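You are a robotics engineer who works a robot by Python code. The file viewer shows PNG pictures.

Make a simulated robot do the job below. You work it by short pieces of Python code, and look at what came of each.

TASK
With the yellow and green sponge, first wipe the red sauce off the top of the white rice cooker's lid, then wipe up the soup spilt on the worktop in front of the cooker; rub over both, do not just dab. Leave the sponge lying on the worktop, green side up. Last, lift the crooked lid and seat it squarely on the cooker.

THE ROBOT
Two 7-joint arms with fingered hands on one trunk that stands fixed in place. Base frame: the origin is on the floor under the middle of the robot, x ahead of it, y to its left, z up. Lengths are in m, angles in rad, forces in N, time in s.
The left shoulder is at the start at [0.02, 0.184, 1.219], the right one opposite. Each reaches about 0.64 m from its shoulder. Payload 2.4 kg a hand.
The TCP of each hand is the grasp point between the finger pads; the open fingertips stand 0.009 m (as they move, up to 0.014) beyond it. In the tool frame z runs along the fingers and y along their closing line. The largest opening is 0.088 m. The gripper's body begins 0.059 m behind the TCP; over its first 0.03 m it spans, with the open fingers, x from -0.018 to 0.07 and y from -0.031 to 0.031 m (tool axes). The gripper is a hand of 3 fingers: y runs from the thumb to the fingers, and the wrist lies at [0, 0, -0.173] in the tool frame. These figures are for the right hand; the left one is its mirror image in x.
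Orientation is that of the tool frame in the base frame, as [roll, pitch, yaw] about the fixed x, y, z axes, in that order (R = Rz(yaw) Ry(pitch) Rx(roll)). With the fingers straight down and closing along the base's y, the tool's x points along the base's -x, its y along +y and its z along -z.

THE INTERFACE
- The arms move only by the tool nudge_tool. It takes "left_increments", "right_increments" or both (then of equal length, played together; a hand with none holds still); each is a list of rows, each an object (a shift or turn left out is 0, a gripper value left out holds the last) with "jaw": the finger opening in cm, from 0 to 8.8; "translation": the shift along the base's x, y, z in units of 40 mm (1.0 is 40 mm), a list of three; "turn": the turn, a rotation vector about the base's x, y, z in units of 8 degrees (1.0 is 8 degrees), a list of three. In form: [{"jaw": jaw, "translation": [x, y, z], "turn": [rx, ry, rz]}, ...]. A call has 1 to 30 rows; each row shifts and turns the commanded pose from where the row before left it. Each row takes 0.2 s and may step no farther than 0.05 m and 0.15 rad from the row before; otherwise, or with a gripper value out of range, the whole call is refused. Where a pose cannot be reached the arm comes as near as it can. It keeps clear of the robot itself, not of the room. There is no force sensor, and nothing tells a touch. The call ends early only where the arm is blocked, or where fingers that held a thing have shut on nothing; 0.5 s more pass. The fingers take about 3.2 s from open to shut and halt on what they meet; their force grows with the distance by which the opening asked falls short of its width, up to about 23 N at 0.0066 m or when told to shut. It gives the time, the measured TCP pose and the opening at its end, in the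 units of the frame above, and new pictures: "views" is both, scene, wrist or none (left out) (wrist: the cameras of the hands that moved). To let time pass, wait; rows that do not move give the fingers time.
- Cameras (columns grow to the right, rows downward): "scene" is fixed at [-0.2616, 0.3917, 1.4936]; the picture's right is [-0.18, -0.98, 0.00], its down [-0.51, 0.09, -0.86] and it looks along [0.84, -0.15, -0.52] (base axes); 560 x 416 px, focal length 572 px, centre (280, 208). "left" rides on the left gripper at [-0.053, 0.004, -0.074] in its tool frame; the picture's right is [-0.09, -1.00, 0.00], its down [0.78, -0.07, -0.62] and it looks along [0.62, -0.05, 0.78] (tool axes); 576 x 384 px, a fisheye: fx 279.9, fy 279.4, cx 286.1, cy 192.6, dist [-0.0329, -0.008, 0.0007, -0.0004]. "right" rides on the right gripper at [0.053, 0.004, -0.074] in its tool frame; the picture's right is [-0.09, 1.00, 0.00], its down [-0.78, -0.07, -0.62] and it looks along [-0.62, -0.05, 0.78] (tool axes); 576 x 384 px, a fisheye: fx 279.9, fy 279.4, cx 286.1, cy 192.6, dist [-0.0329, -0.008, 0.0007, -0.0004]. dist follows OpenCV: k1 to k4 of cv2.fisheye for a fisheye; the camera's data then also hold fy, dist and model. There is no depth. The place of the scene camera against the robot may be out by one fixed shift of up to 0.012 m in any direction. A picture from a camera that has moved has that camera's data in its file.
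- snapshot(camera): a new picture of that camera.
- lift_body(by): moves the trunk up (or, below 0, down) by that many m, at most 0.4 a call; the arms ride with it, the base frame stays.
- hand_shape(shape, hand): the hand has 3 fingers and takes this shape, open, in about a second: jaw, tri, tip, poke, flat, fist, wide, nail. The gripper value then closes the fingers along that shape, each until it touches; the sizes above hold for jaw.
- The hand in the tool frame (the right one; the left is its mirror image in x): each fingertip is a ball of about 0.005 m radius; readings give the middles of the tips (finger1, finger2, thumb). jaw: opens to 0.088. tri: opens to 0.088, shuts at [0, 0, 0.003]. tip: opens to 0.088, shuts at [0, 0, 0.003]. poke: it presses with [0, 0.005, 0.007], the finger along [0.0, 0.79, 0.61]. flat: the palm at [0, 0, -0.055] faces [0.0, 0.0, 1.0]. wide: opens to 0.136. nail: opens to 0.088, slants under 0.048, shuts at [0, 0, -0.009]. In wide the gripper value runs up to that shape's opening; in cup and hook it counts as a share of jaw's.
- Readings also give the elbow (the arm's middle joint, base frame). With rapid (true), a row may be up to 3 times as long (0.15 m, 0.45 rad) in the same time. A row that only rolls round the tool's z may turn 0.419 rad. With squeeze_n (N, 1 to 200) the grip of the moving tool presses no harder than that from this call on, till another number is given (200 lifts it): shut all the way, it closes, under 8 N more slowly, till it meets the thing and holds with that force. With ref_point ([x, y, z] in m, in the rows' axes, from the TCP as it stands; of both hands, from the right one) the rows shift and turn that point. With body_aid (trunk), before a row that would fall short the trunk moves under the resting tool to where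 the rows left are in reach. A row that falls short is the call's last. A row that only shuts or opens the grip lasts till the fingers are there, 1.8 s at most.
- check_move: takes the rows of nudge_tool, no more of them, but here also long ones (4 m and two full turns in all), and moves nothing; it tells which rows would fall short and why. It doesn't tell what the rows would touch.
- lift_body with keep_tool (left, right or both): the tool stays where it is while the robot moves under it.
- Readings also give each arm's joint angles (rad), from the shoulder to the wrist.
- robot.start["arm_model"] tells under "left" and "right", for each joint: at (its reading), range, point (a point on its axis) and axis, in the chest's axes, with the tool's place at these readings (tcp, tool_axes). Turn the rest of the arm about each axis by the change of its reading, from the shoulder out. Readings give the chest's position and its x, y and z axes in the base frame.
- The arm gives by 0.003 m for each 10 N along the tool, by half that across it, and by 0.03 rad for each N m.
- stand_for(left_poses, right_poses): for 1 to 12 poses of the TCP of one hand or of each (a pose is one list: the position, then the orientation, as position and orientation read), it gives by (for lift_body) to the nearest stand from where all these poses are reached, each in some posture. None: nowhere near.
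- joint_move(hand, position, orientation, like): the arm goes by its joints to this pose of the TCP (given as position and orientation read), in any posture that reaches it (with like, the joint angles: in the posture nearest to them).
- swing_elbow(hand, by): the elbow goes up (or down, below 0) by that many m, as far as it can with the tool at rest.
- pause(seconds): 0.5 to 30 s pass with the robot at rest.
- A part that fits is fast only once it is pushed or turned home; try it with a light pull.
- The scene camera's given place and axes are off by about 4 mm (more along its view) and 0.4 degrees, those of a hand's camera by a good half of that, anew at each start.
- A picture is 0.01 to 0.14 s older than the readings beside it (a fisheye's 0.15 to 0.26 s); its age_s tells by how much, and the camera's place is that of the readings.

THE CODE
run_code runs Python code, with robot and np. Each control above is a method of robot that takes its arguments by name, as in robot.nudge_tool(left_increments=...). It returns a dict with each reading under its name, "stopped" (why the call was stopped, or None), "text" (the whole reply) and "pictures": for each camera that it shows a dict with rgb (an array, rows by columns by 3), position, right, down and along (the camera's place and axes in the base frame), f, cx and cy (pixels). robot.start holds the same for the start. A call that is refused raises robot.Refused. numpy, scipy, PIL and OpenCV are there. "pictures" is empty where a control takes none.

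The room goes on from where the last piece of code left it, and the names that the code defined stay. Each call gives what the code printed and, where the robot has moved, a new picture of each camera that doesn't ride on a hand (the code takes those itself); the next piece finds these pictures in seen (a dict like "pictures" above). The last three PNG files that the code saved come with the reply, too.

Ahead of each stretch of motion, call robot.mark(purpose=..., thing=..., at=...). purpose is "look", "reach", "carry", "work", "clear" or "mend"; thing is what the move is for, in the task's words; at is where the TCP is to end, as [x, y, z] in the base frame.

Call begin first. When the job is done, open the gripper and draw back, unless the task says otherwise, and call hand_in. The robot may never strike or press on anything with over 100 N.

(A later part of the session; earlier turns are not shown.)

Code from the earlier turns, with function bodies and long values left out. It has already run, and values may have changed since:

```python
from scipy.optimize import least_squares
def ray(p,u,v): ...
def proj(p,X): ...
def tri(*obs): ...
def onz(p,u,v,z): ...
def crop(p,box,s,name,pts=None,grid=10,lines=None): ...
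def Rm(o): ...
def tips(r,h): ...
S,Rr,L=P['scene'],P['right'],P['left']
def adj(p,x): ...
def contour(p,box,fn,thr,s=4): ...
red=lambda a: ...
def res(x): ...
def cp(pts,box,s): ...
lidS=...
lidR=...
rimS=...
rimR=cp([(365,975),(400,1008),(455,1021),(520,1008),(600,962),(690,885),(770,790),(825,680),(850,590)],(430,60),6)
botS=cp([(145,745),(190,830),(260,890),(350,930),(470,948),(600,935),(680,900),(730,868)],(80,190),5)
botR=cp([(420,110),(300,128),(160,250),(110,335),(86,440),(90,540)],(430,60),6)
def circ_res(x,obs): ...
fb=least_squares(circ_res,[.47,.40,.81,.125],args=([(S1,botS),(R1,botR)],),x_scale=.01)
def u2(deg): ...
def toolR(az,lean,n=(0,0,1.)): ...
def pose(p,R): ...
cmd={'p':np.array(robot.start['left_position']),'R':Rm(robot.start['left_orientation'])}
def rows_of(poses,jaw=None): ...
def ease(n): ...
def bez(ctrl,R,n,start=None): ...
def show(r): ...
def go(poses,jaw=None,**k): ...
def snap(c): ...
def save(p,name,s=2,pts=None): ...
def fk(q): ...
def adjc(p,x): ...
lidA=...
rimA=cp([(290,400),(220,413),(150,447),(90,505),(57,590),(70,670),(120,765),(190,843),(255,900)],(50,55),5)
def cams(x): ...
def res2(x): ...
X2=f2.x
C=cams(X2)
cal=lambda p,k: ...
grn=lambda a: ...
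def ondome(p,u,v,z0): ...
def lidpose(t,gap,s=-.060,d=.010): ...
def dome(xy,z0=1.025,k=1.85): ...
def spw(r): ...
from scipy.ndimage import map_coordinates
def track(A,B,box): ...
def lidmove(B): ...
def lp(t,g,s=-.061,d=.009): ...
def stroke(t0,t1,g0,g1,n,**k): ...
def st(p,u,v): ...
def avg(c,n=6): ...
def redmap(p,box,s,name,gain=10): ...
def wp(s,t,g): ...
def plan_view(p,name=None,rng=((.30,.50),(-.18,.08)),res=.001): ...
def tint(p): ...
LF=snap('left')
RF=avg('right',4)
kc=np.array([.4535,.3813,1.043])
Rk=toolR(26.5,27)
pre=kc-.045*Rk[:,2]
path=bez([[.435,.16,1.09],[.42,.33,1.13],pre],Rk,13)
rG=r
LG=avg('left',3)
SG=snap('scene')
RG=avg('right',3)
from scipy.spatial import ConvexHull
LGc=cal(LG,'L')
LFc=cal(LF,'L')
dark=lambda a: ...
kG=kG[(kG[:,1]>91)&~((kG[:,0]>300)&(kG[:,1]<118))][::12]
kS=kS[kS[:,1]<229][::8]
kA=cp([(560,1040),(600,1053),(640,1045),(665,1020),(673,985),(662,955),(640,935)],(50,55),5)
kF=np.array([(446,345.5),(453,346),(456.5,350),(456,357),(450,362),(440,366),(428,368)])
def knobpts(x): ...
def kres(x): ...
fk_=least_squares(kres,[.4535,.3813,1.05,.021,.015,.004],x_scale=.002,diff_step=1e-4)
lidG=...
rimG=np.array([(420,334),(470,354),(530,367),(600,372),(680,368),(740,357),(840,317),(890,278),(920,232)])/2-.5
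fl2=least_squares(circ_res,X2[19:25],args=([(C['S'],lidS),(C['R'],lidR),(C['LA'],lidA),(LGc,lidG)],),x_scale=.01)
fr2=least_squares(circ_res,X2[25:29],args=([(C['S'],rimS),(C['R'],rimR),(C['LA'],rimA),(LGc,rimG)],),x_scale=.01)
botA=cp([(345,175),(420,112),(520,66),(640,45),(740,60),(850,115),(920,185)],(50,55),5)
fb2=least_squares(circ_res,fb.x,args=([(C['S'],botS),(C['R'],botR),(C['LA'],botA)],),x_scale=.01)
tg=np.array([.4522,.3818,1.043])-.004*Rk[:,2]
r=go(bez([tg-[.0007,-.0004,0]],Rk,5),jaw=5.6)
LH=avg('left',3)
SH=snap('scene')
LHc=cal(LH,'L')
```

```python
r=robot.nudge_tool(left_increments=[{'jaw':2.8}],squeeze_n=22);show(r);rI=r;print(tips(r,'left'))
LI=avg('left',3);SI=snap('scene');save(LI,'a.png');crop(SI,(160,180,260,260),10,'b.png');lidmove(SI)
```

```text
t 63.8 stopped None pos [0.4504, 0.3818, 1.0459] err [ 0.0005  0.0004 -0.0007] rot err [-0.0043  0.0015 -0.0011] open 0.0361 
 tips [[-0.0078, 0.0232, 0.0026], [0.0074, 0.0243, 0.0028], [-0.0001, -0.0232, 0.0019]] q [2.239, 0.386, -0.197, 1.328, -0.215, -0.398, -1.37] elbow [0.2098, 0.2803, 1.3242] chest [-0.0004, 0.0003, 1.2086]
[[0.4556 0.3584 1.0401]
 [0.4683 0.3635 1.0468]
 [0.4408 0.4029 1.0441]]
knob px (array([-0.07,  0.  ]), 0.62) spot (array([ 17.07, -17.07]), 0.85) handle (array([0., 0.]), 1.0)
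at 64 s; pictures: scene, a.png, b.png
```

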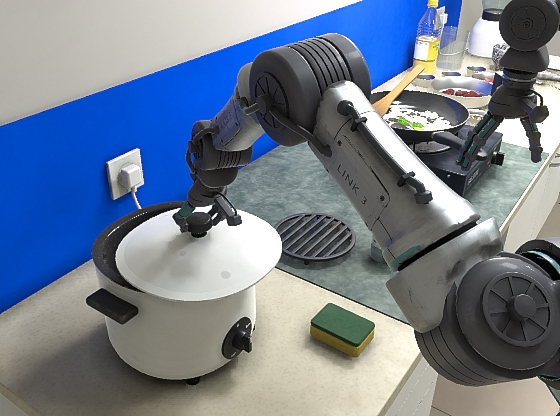

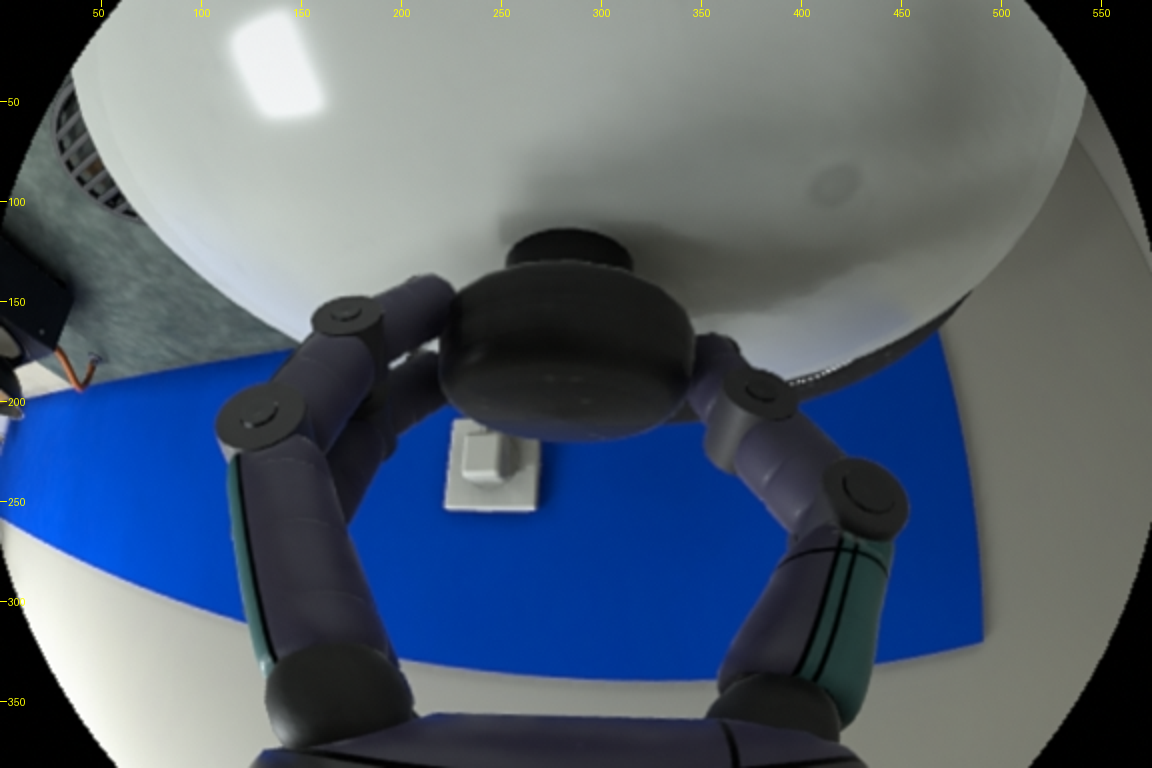

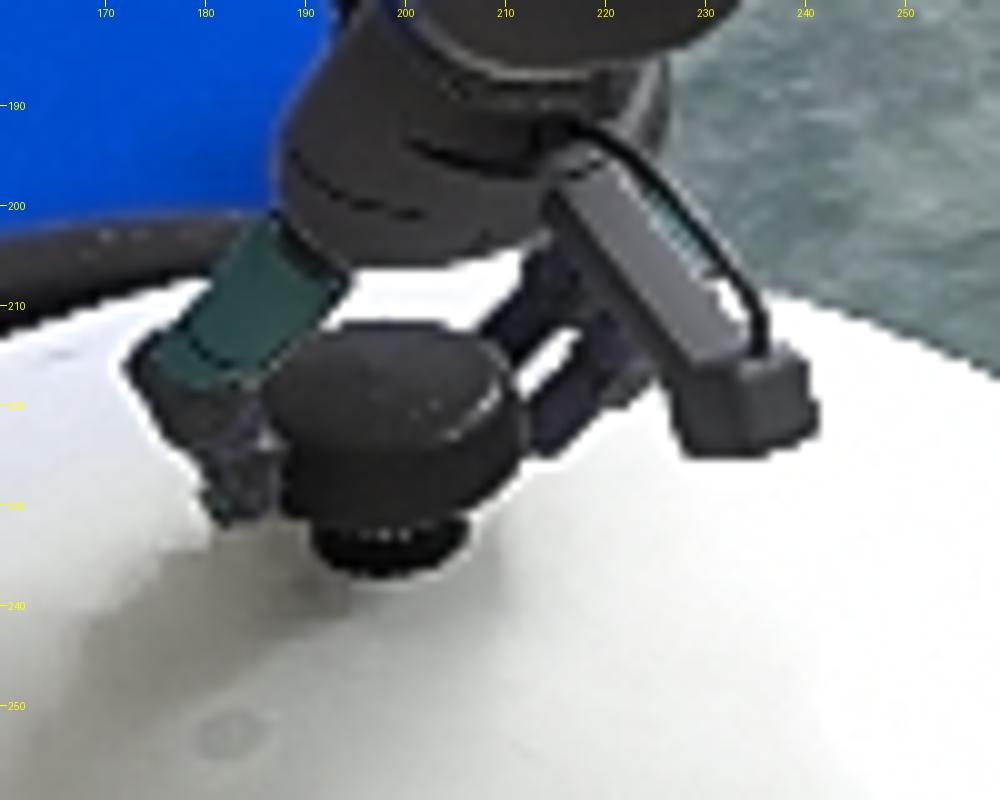

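```python
g0=cmd['p'].copy()
robot.mark(purpose='carry',thing='lift the crooked lid',at=[float(v) for v in g0+[.003,.003,.04]])
r=go(bez([g0+[0,0,.022],g0+[.003,.003,.04]],Rk,6));rJ=r
LJ=snap('left');SJ=snap('scene');RJ=snap('right');save(LJ,'a.png');crop(SJ,(80,150,300,330),5,'b.png');crop(RJ,(430,60,576,270),5,'c.png')
```

```text
t 65.3 stopped None pos [0.4542, 0.3852, 1.087] err [0.0013 0.0008 0.0004] rot err [-0.0027  0.0023 -0.0002] open 0.0361 
 tips [[-0.0078, 0.0232, 0.0026], [0.0074, 0.0243, 0.0028], [-0.0001, -0.0232, 0.0019]] q [2.327, 0.38, -0.206, 1.279, -0.222, -0.529, -1.384] elbow [0.1939, 0.2781, 1.3428] chest [-0.0002, 0.0003, 1.2086]
at 66 s; pictures: scene, a.png, b.png, c.png
```

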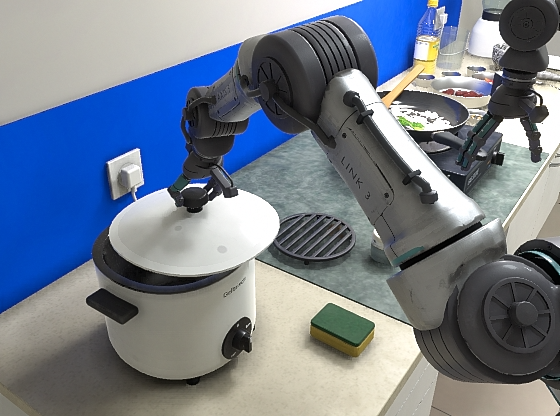

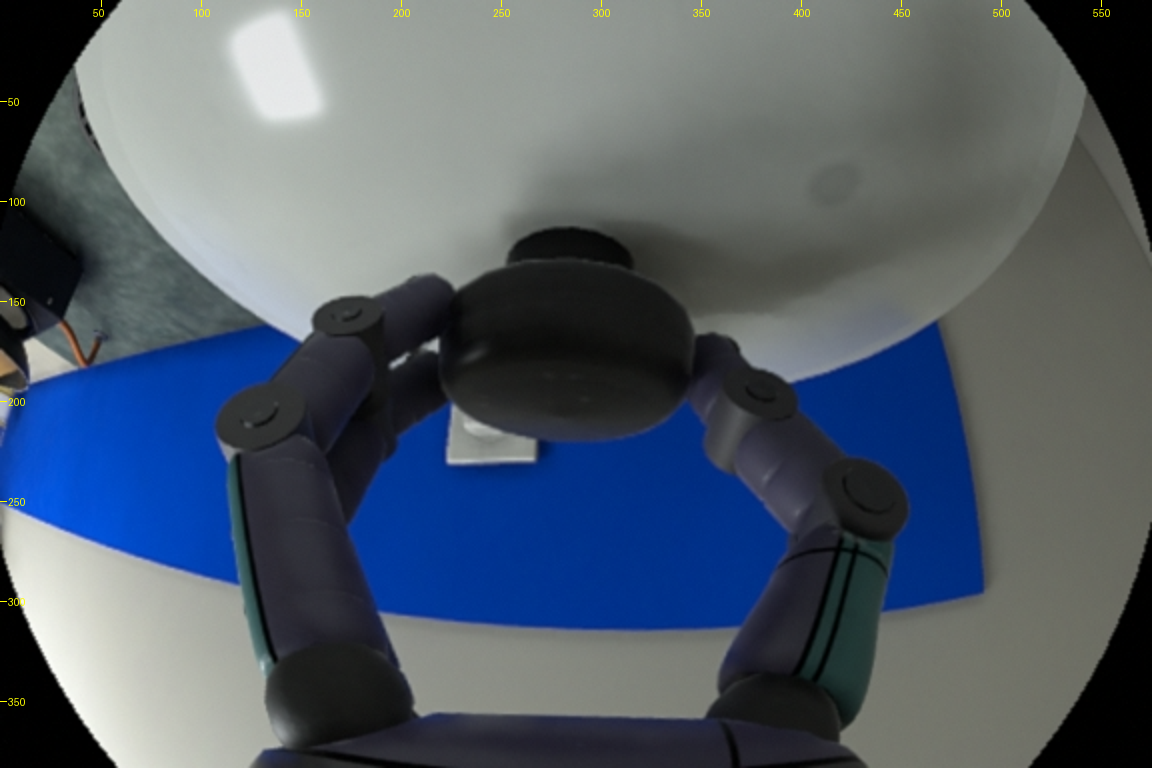

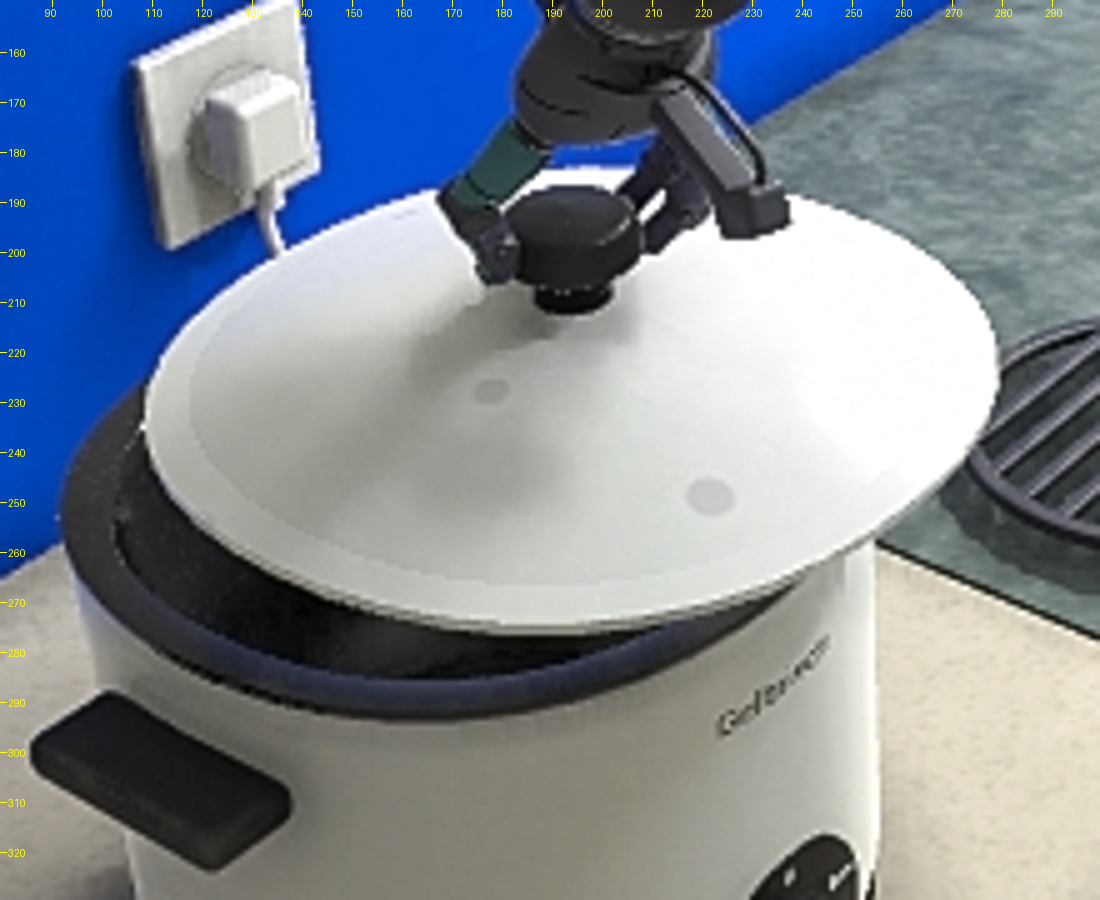

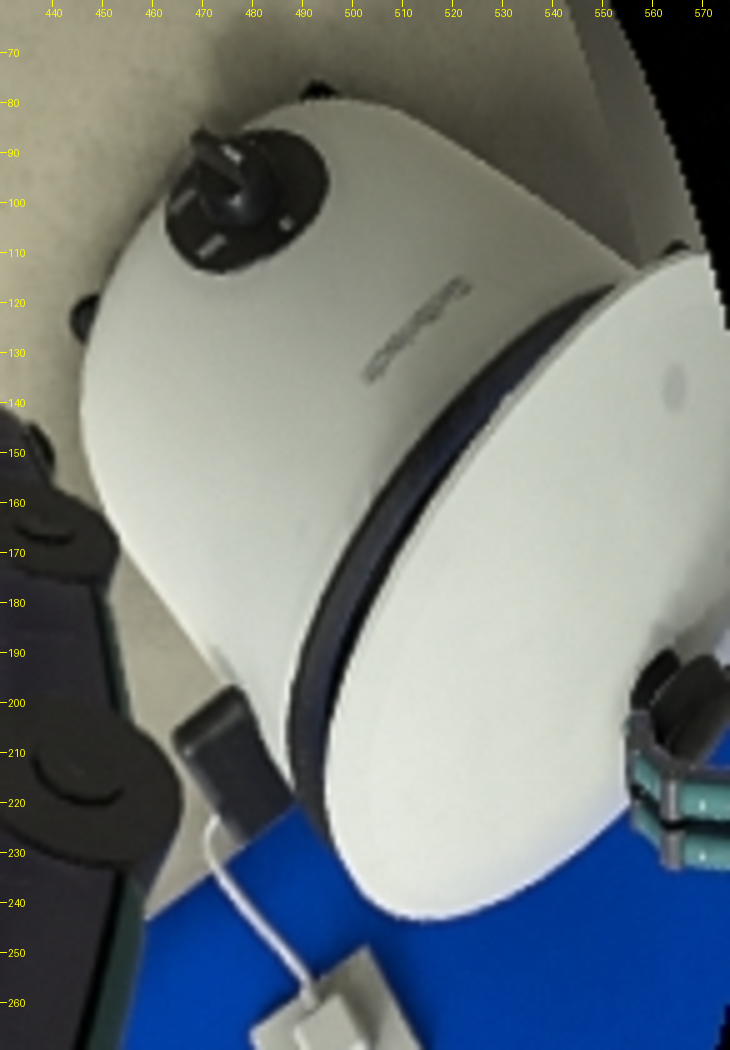

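```python
def edgefit(p,x,angs,sign,w=3.):
    # refine points along the circle's normal to the strongest brightness step (sign +1: brighter outside)
    g=p['rgb'].astype(float).mean(2);out=[]
    for a in angs:
        U=proj(p,[x[:3]+x[3]*u2(a-.5),x[:3]+x[3]*u2(a),x[:3]+x[3]*u2(a+.5),x[:3]])
        e=U[2]-U[0];n=np.array([e[1],-e[0]])/np.linalg.norm(e);n*=np.sign(n@(U[1]-U[3]))
        s=np.arange(-w,w,.1);Q=U[1]+s[:,None]*n;v=map_coordinates(g,[Q[:,1],Q[:,0]],order=3);d=sign*np.gradient(v);out.append(Q[d.argmax()])
    return np.array(out)
SJc=cal(SJ,'S');RJc=cal(RJ,'R')
nS=edgefit(SJc,fr2.x,range(125,226,10),1);nR=edgefit(RJc,fr2.x,range(205,296,10),1,4)
xl=np.r_[fl2.x[:3]+np.array(rJ['left_position'])-rI['left_position'],.1222]
lS=edgefit(SJc,xl,list(range(45,215,12))+list(range(270,325,12)),-1,2.5);lR=edgefit(RJc,xl,range(230,385,12),-1,4)
crop(SJ,(80,150,300,330),5,'a.png',pts=np.r_[nS,lS]);crop(RJ,(430,60,576,270),5,'b.png',pts=np.r_[nR,lR])
def rr(x):
    return np.r_[circ_res(x[:4],[(C['S'],rimS[:11]),(C['R'],rimR),(C['LA'],rimA[3:]),(LGc,rimG)]),circ_res(x[:4]-[0,0,x[4],0],[(SJc,nS),(RJc,nR)])]
f=least_squares(rr,np.r_[fr2.x,.002],x_scale=.01);print('rim',f.x,np.std(f.fun));rim=f.x
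f=least_squares(circ_res,np.r_[xl,0,0],args=([(SJc,lS),(RJc,lR)],),x_scale=.01);print('lid now',f.x,np.std(f.fun),'expected',xl)
f=least_squares(circ_res,fr2.x,args=([(SJc,nS),(RJc,nR)],),x_scale=.01);print('near only',f.x,np.std(f.fun))
```

```text
rim [0.4913 0.4185 0.9899 0.1227 0.0035] 0.7149714934262741
lid now [ 0.456   0.384   1.0402  0.123   0.0053 -0.0176] 0.8792428159353061 expected [0.4575 0.3848 1.0409 0.1222]
near only [0.493  0.4189 0.98   0.1173] 0.5016229117971307
at 66 s; pictures: a.png, b.png
```

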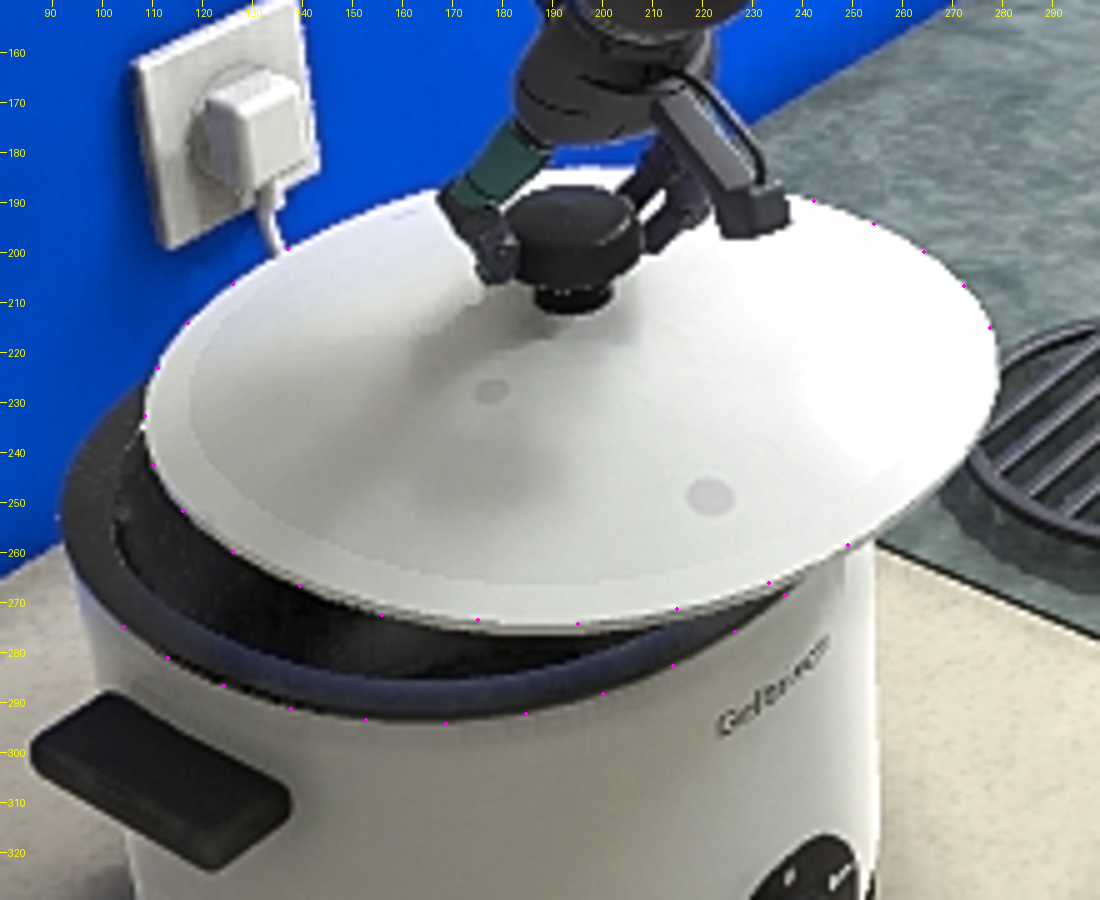

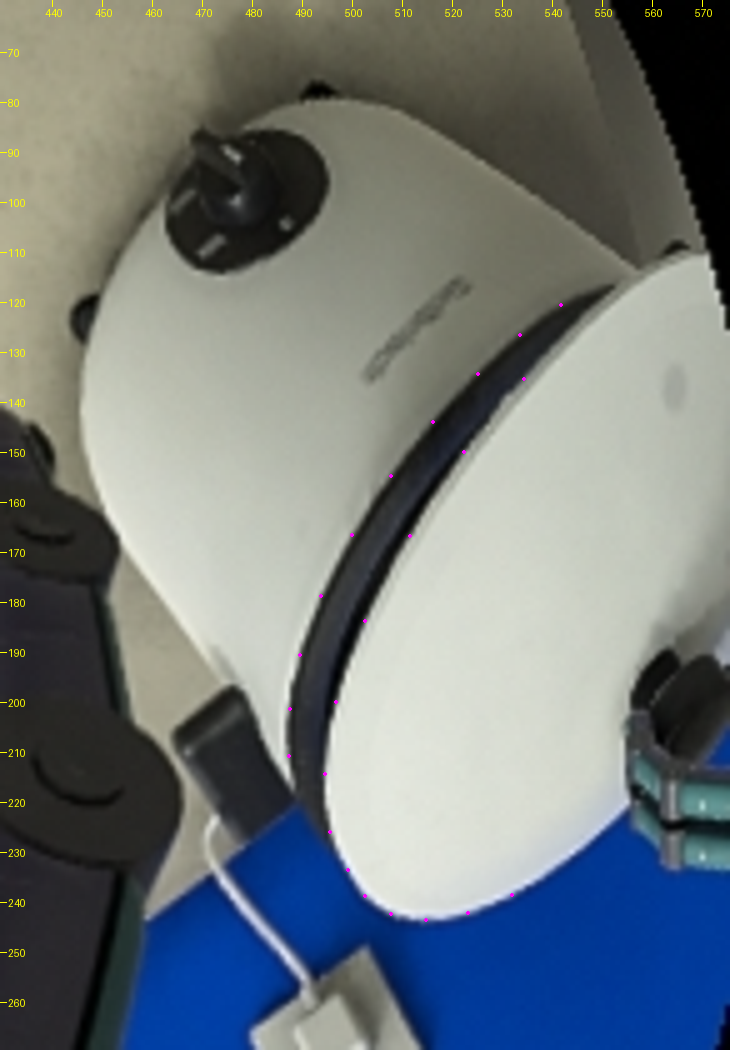

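```python
p1=cmd['p']+[.034,.034,-.035]
path=bez([cmd['p']+[.026,.026,.003],cmd['p']+[.034,.034,-.008],p1],Rk,9)
print(robot.check_move(left_increments=rows_of(path))['text'])
robot.mark(purpose='carry',thing='seat the lid squarely on the cooker',at=[float(v) for v in p1-[0,0,.012]])
r=go(path);rK=r
LK=snap('left');SK=avg('scene',3);RK=avg('right',3);save(LK,'a.png')
xl=np.r_[np.array([.4568,.3844,1.0405])+np.array(rK['left_position'])-rJ['left_position'],.1225]
SKc=cal(SK,'S');RKc=cal(RK,'R')
lS=edgefit(SKc,xl,list(range(45,215,12))+list(range(270,325,12)),-1,2.5);lR=edgefit(RKc,xl,range(230,385,12),-1,4)
crop(SK,(80,170,280,320),6,'b.png',pts=lS);crop(RK,(470,100,576,250),7,'c.png',pts=lR)
f=least_squares(circ_res,np.r_[xl,0,0],args=([(SKc,lS),(RKc,lR)],),x_scale=.01);print('lid now',f.x,np.std(f.fun),'expected',xl)
```

```text
every row is in reach
left fingertips at the last pose, as now bent (base frame): [[0.492, 0.395, 1.046], [0.505, 0.401, 1.053], [0.477, 0.44, 1.05]]
t 68.2 stopped None pos [0.4877, 0.4178, 1.0519] err [ 0.0008 -0.0006  0.0003] rot err [-0.0036  0.0041 -0.0002] open 0.0361 
 tips [[-0.0078, 0.0232, 0.0026], [0.0074, 0.0243, 0.0028], [-0.0001, -0.0232, 0.0019]] q [1.998, 0.478, -0.066, 0.803, -0.183, -0.688, -1.489] elbow [0.2237, 0.2954, 1.2718] chest [-0.0001, 0.0004, 1.2086]
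lid now [ 0.4879  0.4176  1.0061  0.1229 -0.0016 -0.0228] 0.7012810752985746 expected [0.4903 0.417  1.0054 0.1225]
at 69 s; pictures: scene, a.png, b.png, c.png
```

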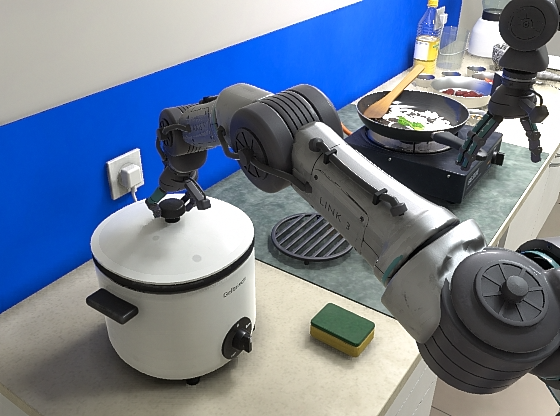

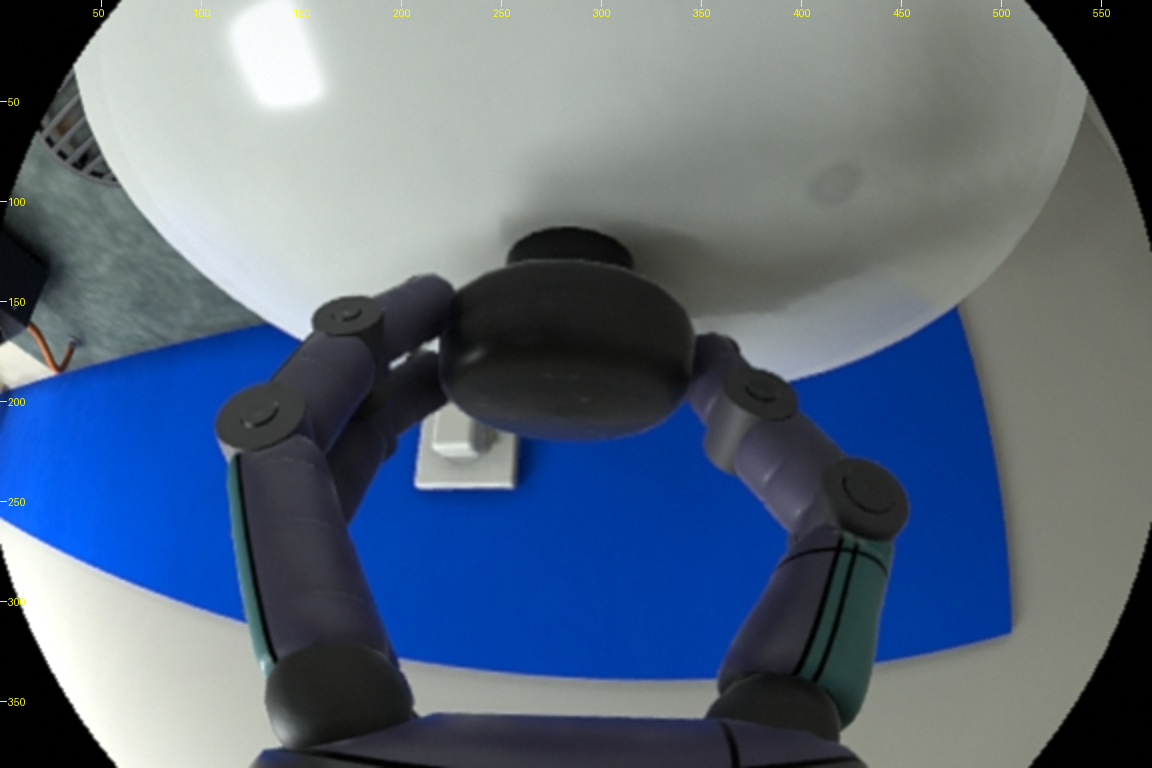

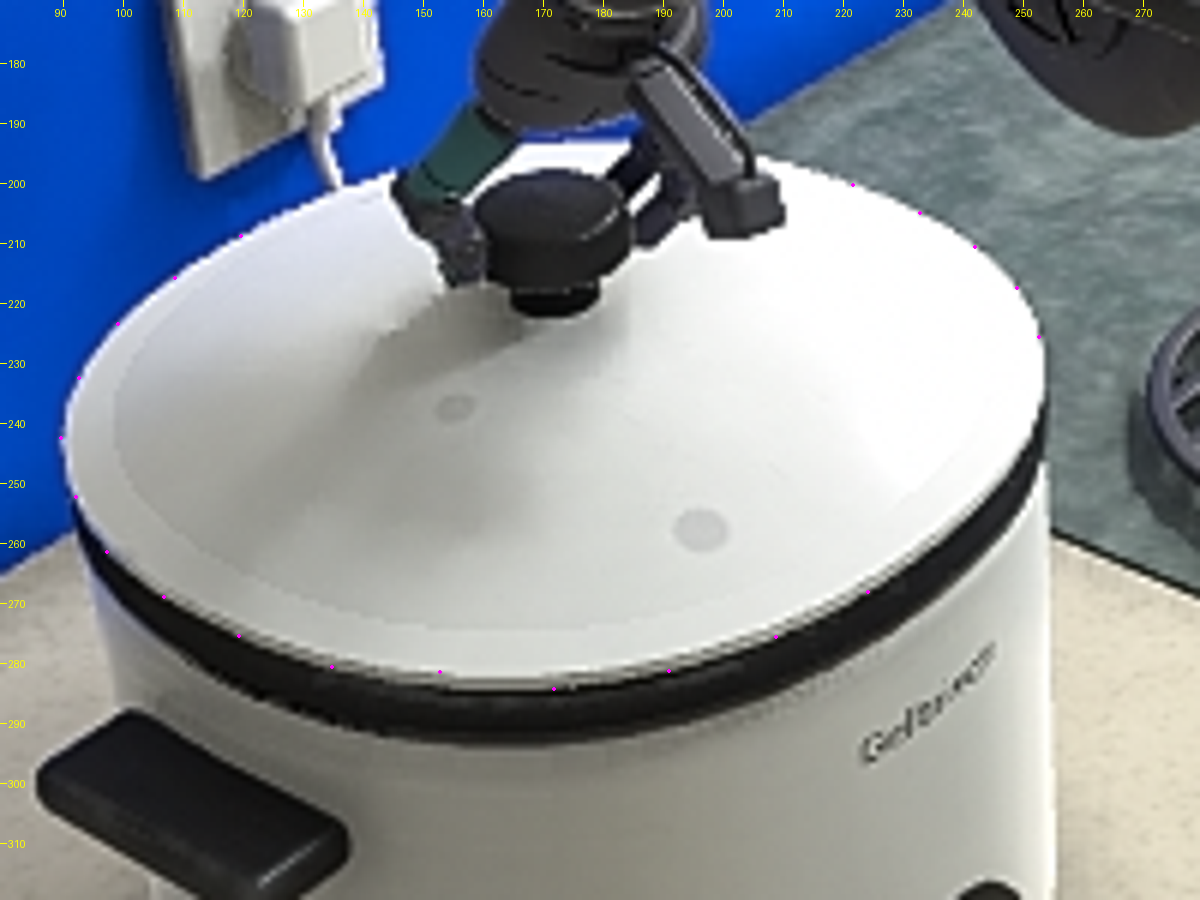

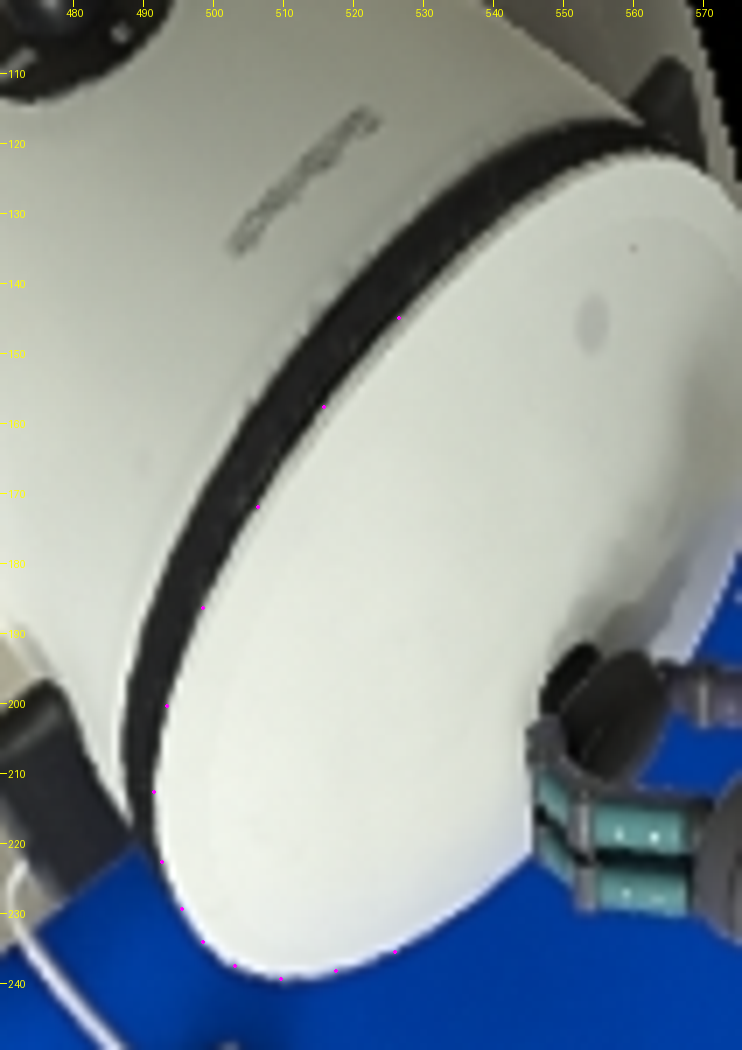

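```python
p1=cmd['p']+[.0018,.0008,-.013]
robot.mark(purpose='carry',thing='seat the lid squarely on the cooker',at=[float(v) for v in p1])
r=go(bez([cmd['p']+[.002,.001,-.005],p1],Rk,5));rL=r
LL=snap('left');SL=avg('scene',3);RL=avg('right',3);save(LL,'a.png')
def lidfit(Sp,Rp,xl):
    Sc=cal(Sp,'S');Rc=cal(Rp,'R')
    lS=edgefit(Sc,xl,list(range(45,215,12))+list(range(270,325,12)),-1,2.5);lR=edgefit(Rc,xl,range(230,385,12),-1,4)
    crop(Sp,(80,170,280,320),6,'b.png');crop(Rp,(470,100,576,250),7,'c.png')
    f=least_squares(circ_res,np.r_[xl,0,0],args=([(Sc,lS),(Rc,lR)],),x_scale=.01);print('lid now',f.x,np.std(f.fun),'expected',xl)
lidfit(SL,RL,np.r_[np.array([.4568,.3844,1.0405])+np.array(rL['left_position'])-rJ['left_position'],.1225])
print(track(LK,LL,(230,105,340,150)),track(LK,LL,(50,80,110,140)),track(LK,LL,(480,70,540,140)))
```

```text
t 70.0 stopped None pos [0.4891, 0.4191, 1.039] err [ 0.0004 -0.0001  0.0004] rot err [-0.0043  0.0015 -0.0011] open 0.0361 
 tips [[-0.0078, 0.0232, 0.0026], [0.0074, 0.0243, 0.0028], [-0.0001, -0.0232, 0.0019]] q [1.946, 0.482, -0.047, 0.764, -0.175, -0.677, -1.494] elbow [0.2256, 0.2954, 1.2624] chest [-0.0003, 0.0003, 1.2087]
lid now [ 0.4903  0.418   0.9941  0.1228  0.0065 -0.0153] 0.6255157840168338 expected [0.4917 0.4183 0.9925 0.1225]
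(array([-0.13,  0.4 ]), 1.0) (array([-0.93,  1.27]), 0.99) (array([-0.87, -0.6 ]), 0.99)
at 70 s; pictures: scene, a.png, b.png, c.png
```

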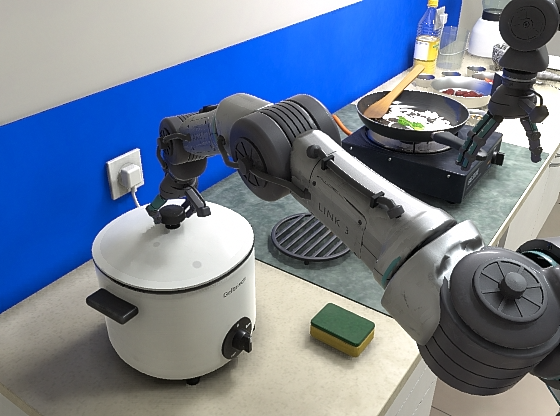

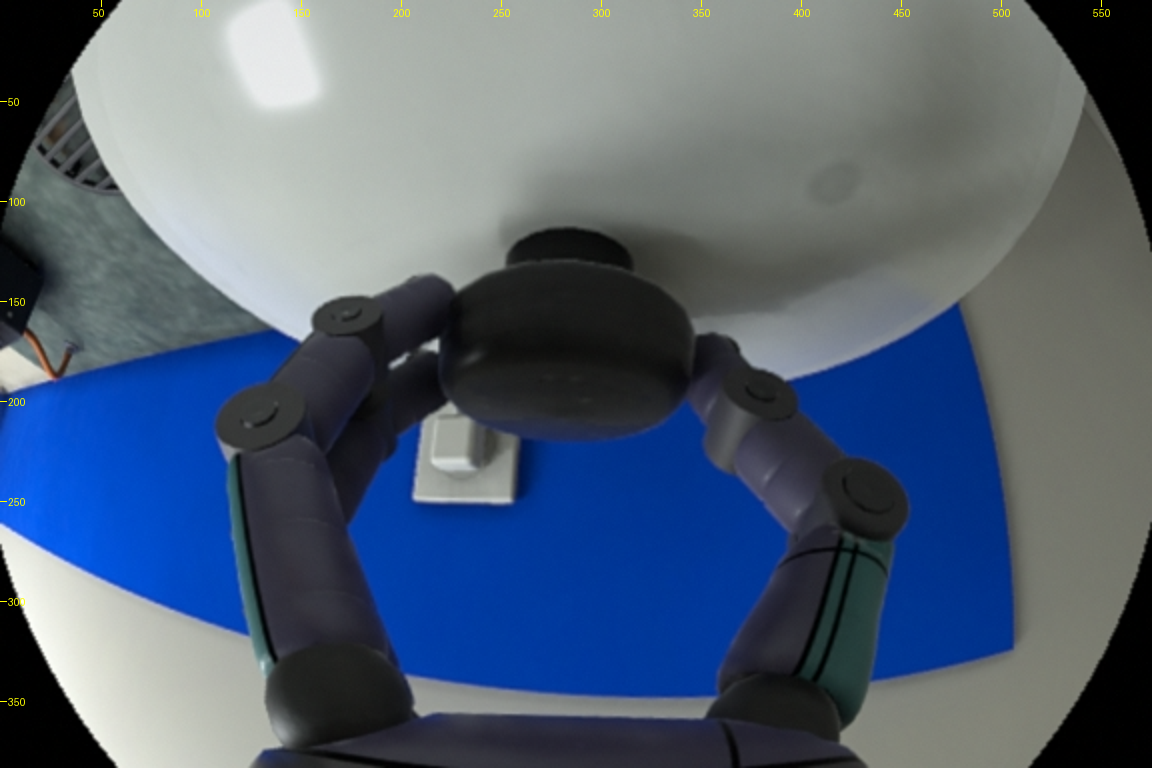

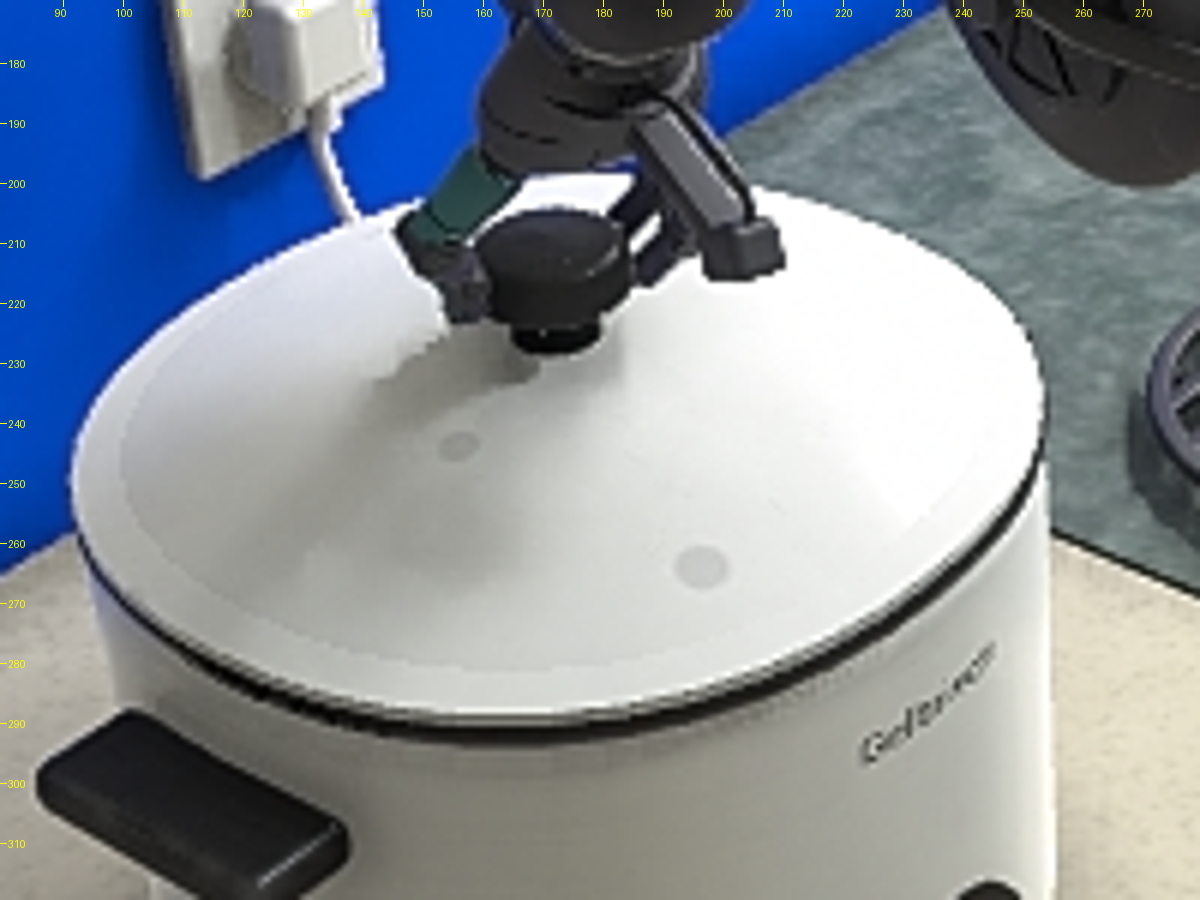

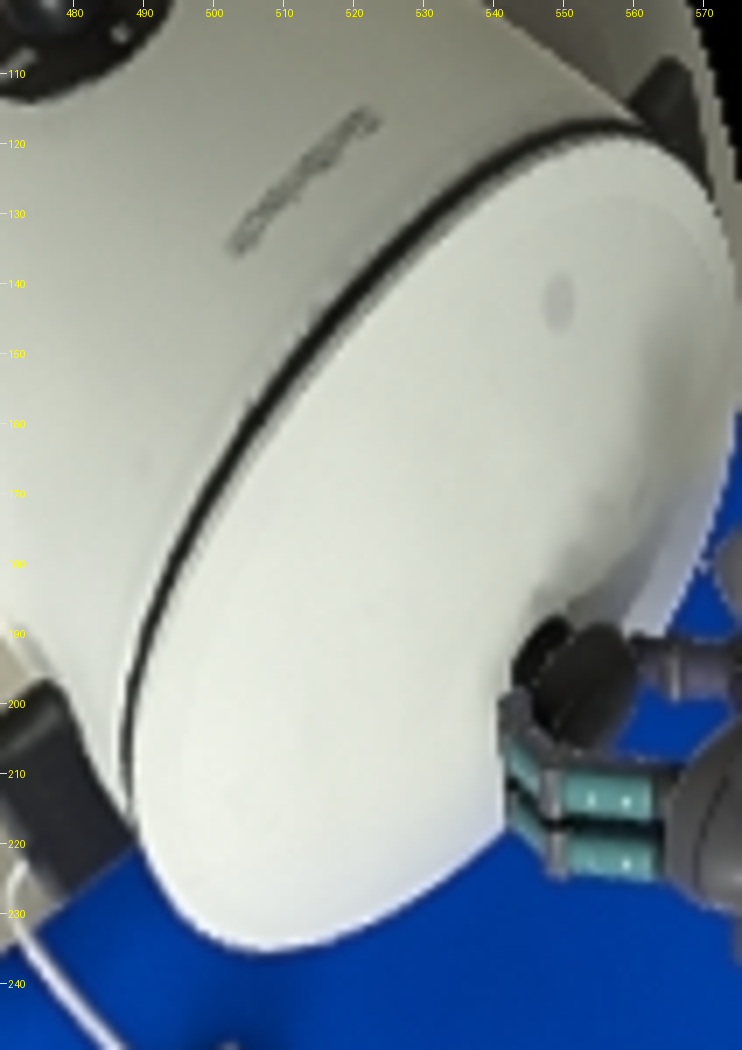

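```python
p1=cmd['p']+[0,0,-.0025]
robot.mark(purpose='work',thing='press the lid home on the cooker',at=[float(v) for v in p1])
r=go(bez([p1],Rk,2));rM=r
LM=snap('left');SM=avg('scene',3);RM=avg('right',3)
lidfit(SM,RM,np.array([.4905,.418,.9935,.1225]))
print(track(LK,LM,(230,105,340,150)),track(LK,LM,(50,80,110,140)),track(LK,LM,(480,70,540,140)),track(SL,SM,(188,257,205,271)),track(S,SM,(84,292,140,326)))
```

```text
t 71.1 stopped None pos [0.4884, 0.4199, 1.0391] err [-0.0003  0.0007  0.003 ] rot err [-0.0023  0.0014  0.0008] open 0.0361 
 tips [[-0.0078, 0.0232, 0.0026], [0.0074, 0.0243, 0.0028], [-0.0001, -0.0232, 0.0019]] q [1.948, 0.483, -0.047, 0.771, -0.176, -0.67, -1.494] elbow [0.2266, 0.2955, 1.2659] chest [-0.0006, -0.0002, 1.2087]
lid now [ 0.4891  0.4172  0.9945  0.123   0.0059 -0.0178] 0.6616206882372467 expected [0.4905 0.418  0.9935 0.1225]
(array([0.07, 1.27]), 1.0) (array([-0.87,  1.87]), 0.99) (array([-0.27, -0.67]), 0.99) (array([0.4, 0.2]), 0.98) (array([0., 0.]), 0.99)
at 71 s; pictures: scene, b.png, c.png
```

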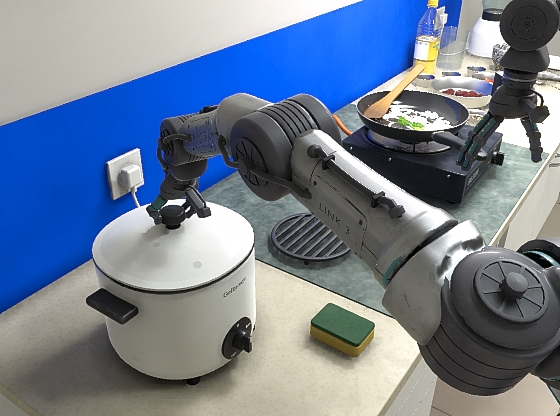

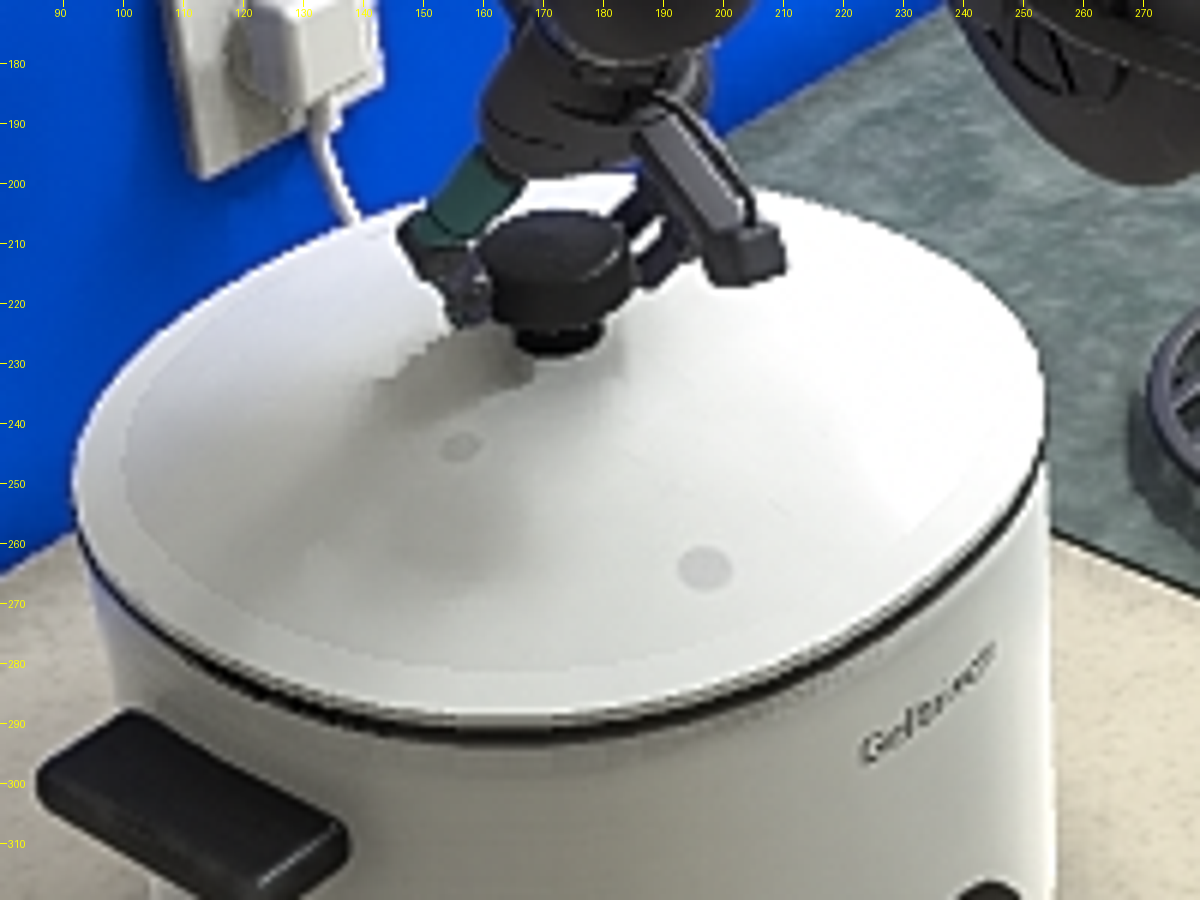

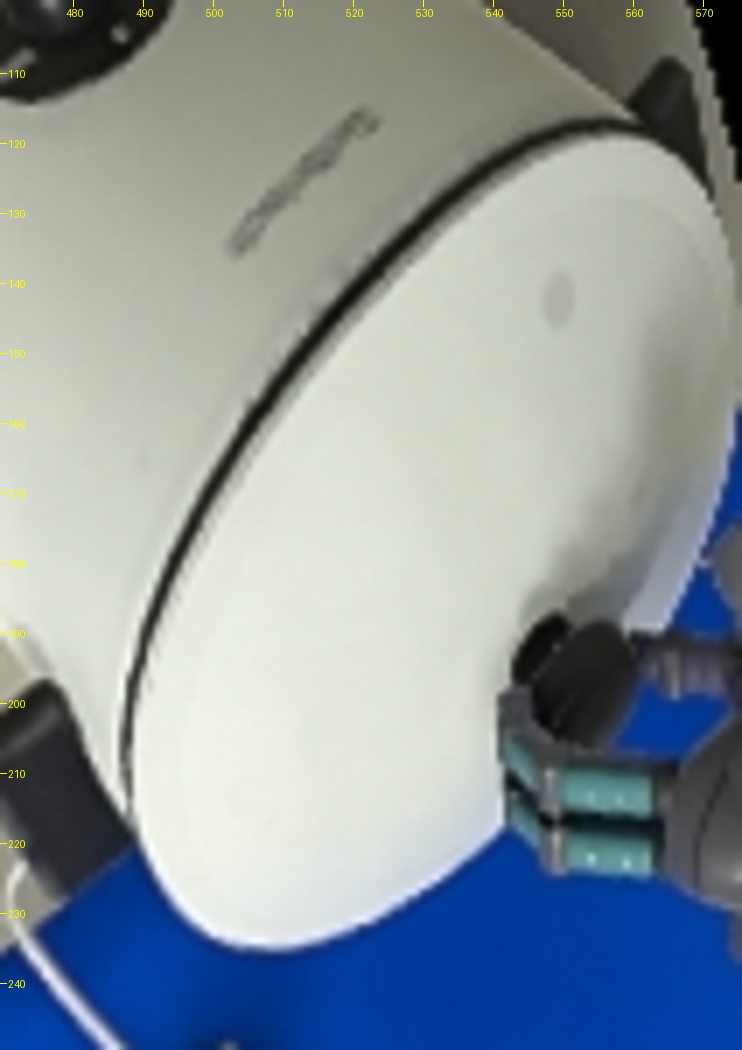

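```python
pe=np.array([.37,.34,1.18])
robot.mark(purpose='clear',thing='lid',at=[float(v) for v in pe])
r=robot.nudge_tool(left_increments=[{'jaw':6.6}]);show(r)
if r['left_opening']>.055:
    r=go(bez([cmd['p']-.08*Rk[:,2],pe],Rk,9),jaw=8.8)
LN=snap('left');SN=avg('scene',3);RN=avg('right',3)
lidfit(SN,RN,np.array([.4905,.418,.9935,.1225]));save(LN,'a.png');save(RN,'c.png')
print(track(S,SN,(84,292,140,326)),track(S,SN,(220,314,256,360)))
```

```text
t 72.9 stopped None pos [0.4886, 0.4184, 1.0365] err [-0.0001 -0.0008  0.0004] rot err [-0.0023  0.0058  0.0008] open 0.0631 
 tips [[-0.008, 0.0382, 0.0038], [0.0081, 0.0376, 0.0027], [-0.0002, -0.039, 0.0018]] q [1.939, 0.482, -0.045, 0.764, -0.175, -0.672, -1.494] elbow [0.2278, 0.2964, 1.2624] chest [-0.0004, 0.0002, 1.2086]
t 75.3 stopped None pos [0.37, 0.3402, 1.1823] err [0.     0.0002 0.0023] rot err [-0.0023  0.0058  0.0008] open 0.0871 
 tips [[-0.0075, 0.0493, 0.0032], [0.0079, 0.0488, 0.004], [-0.0007, -0.0503, 0.0019]] q [2.861, 0.187, -0.339, 1.784, -0.199, -0.572, -1.36] elbow [0.1077, 0.2366, 1.4246] chest [-0.0005, 0.0002, 1.2089]
lid now [ 0.4895  0.4174  0.9942  0.1228  0.0039 -0.0148] 0.7583243923954617 expected [0.4905 0.418  0.9935 0.1225]
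(array([0., 0.]), 1.0) (array([0., 0.]), 0.99)
at 75 s; pictures: scene, b.png, a.png, c.png
```

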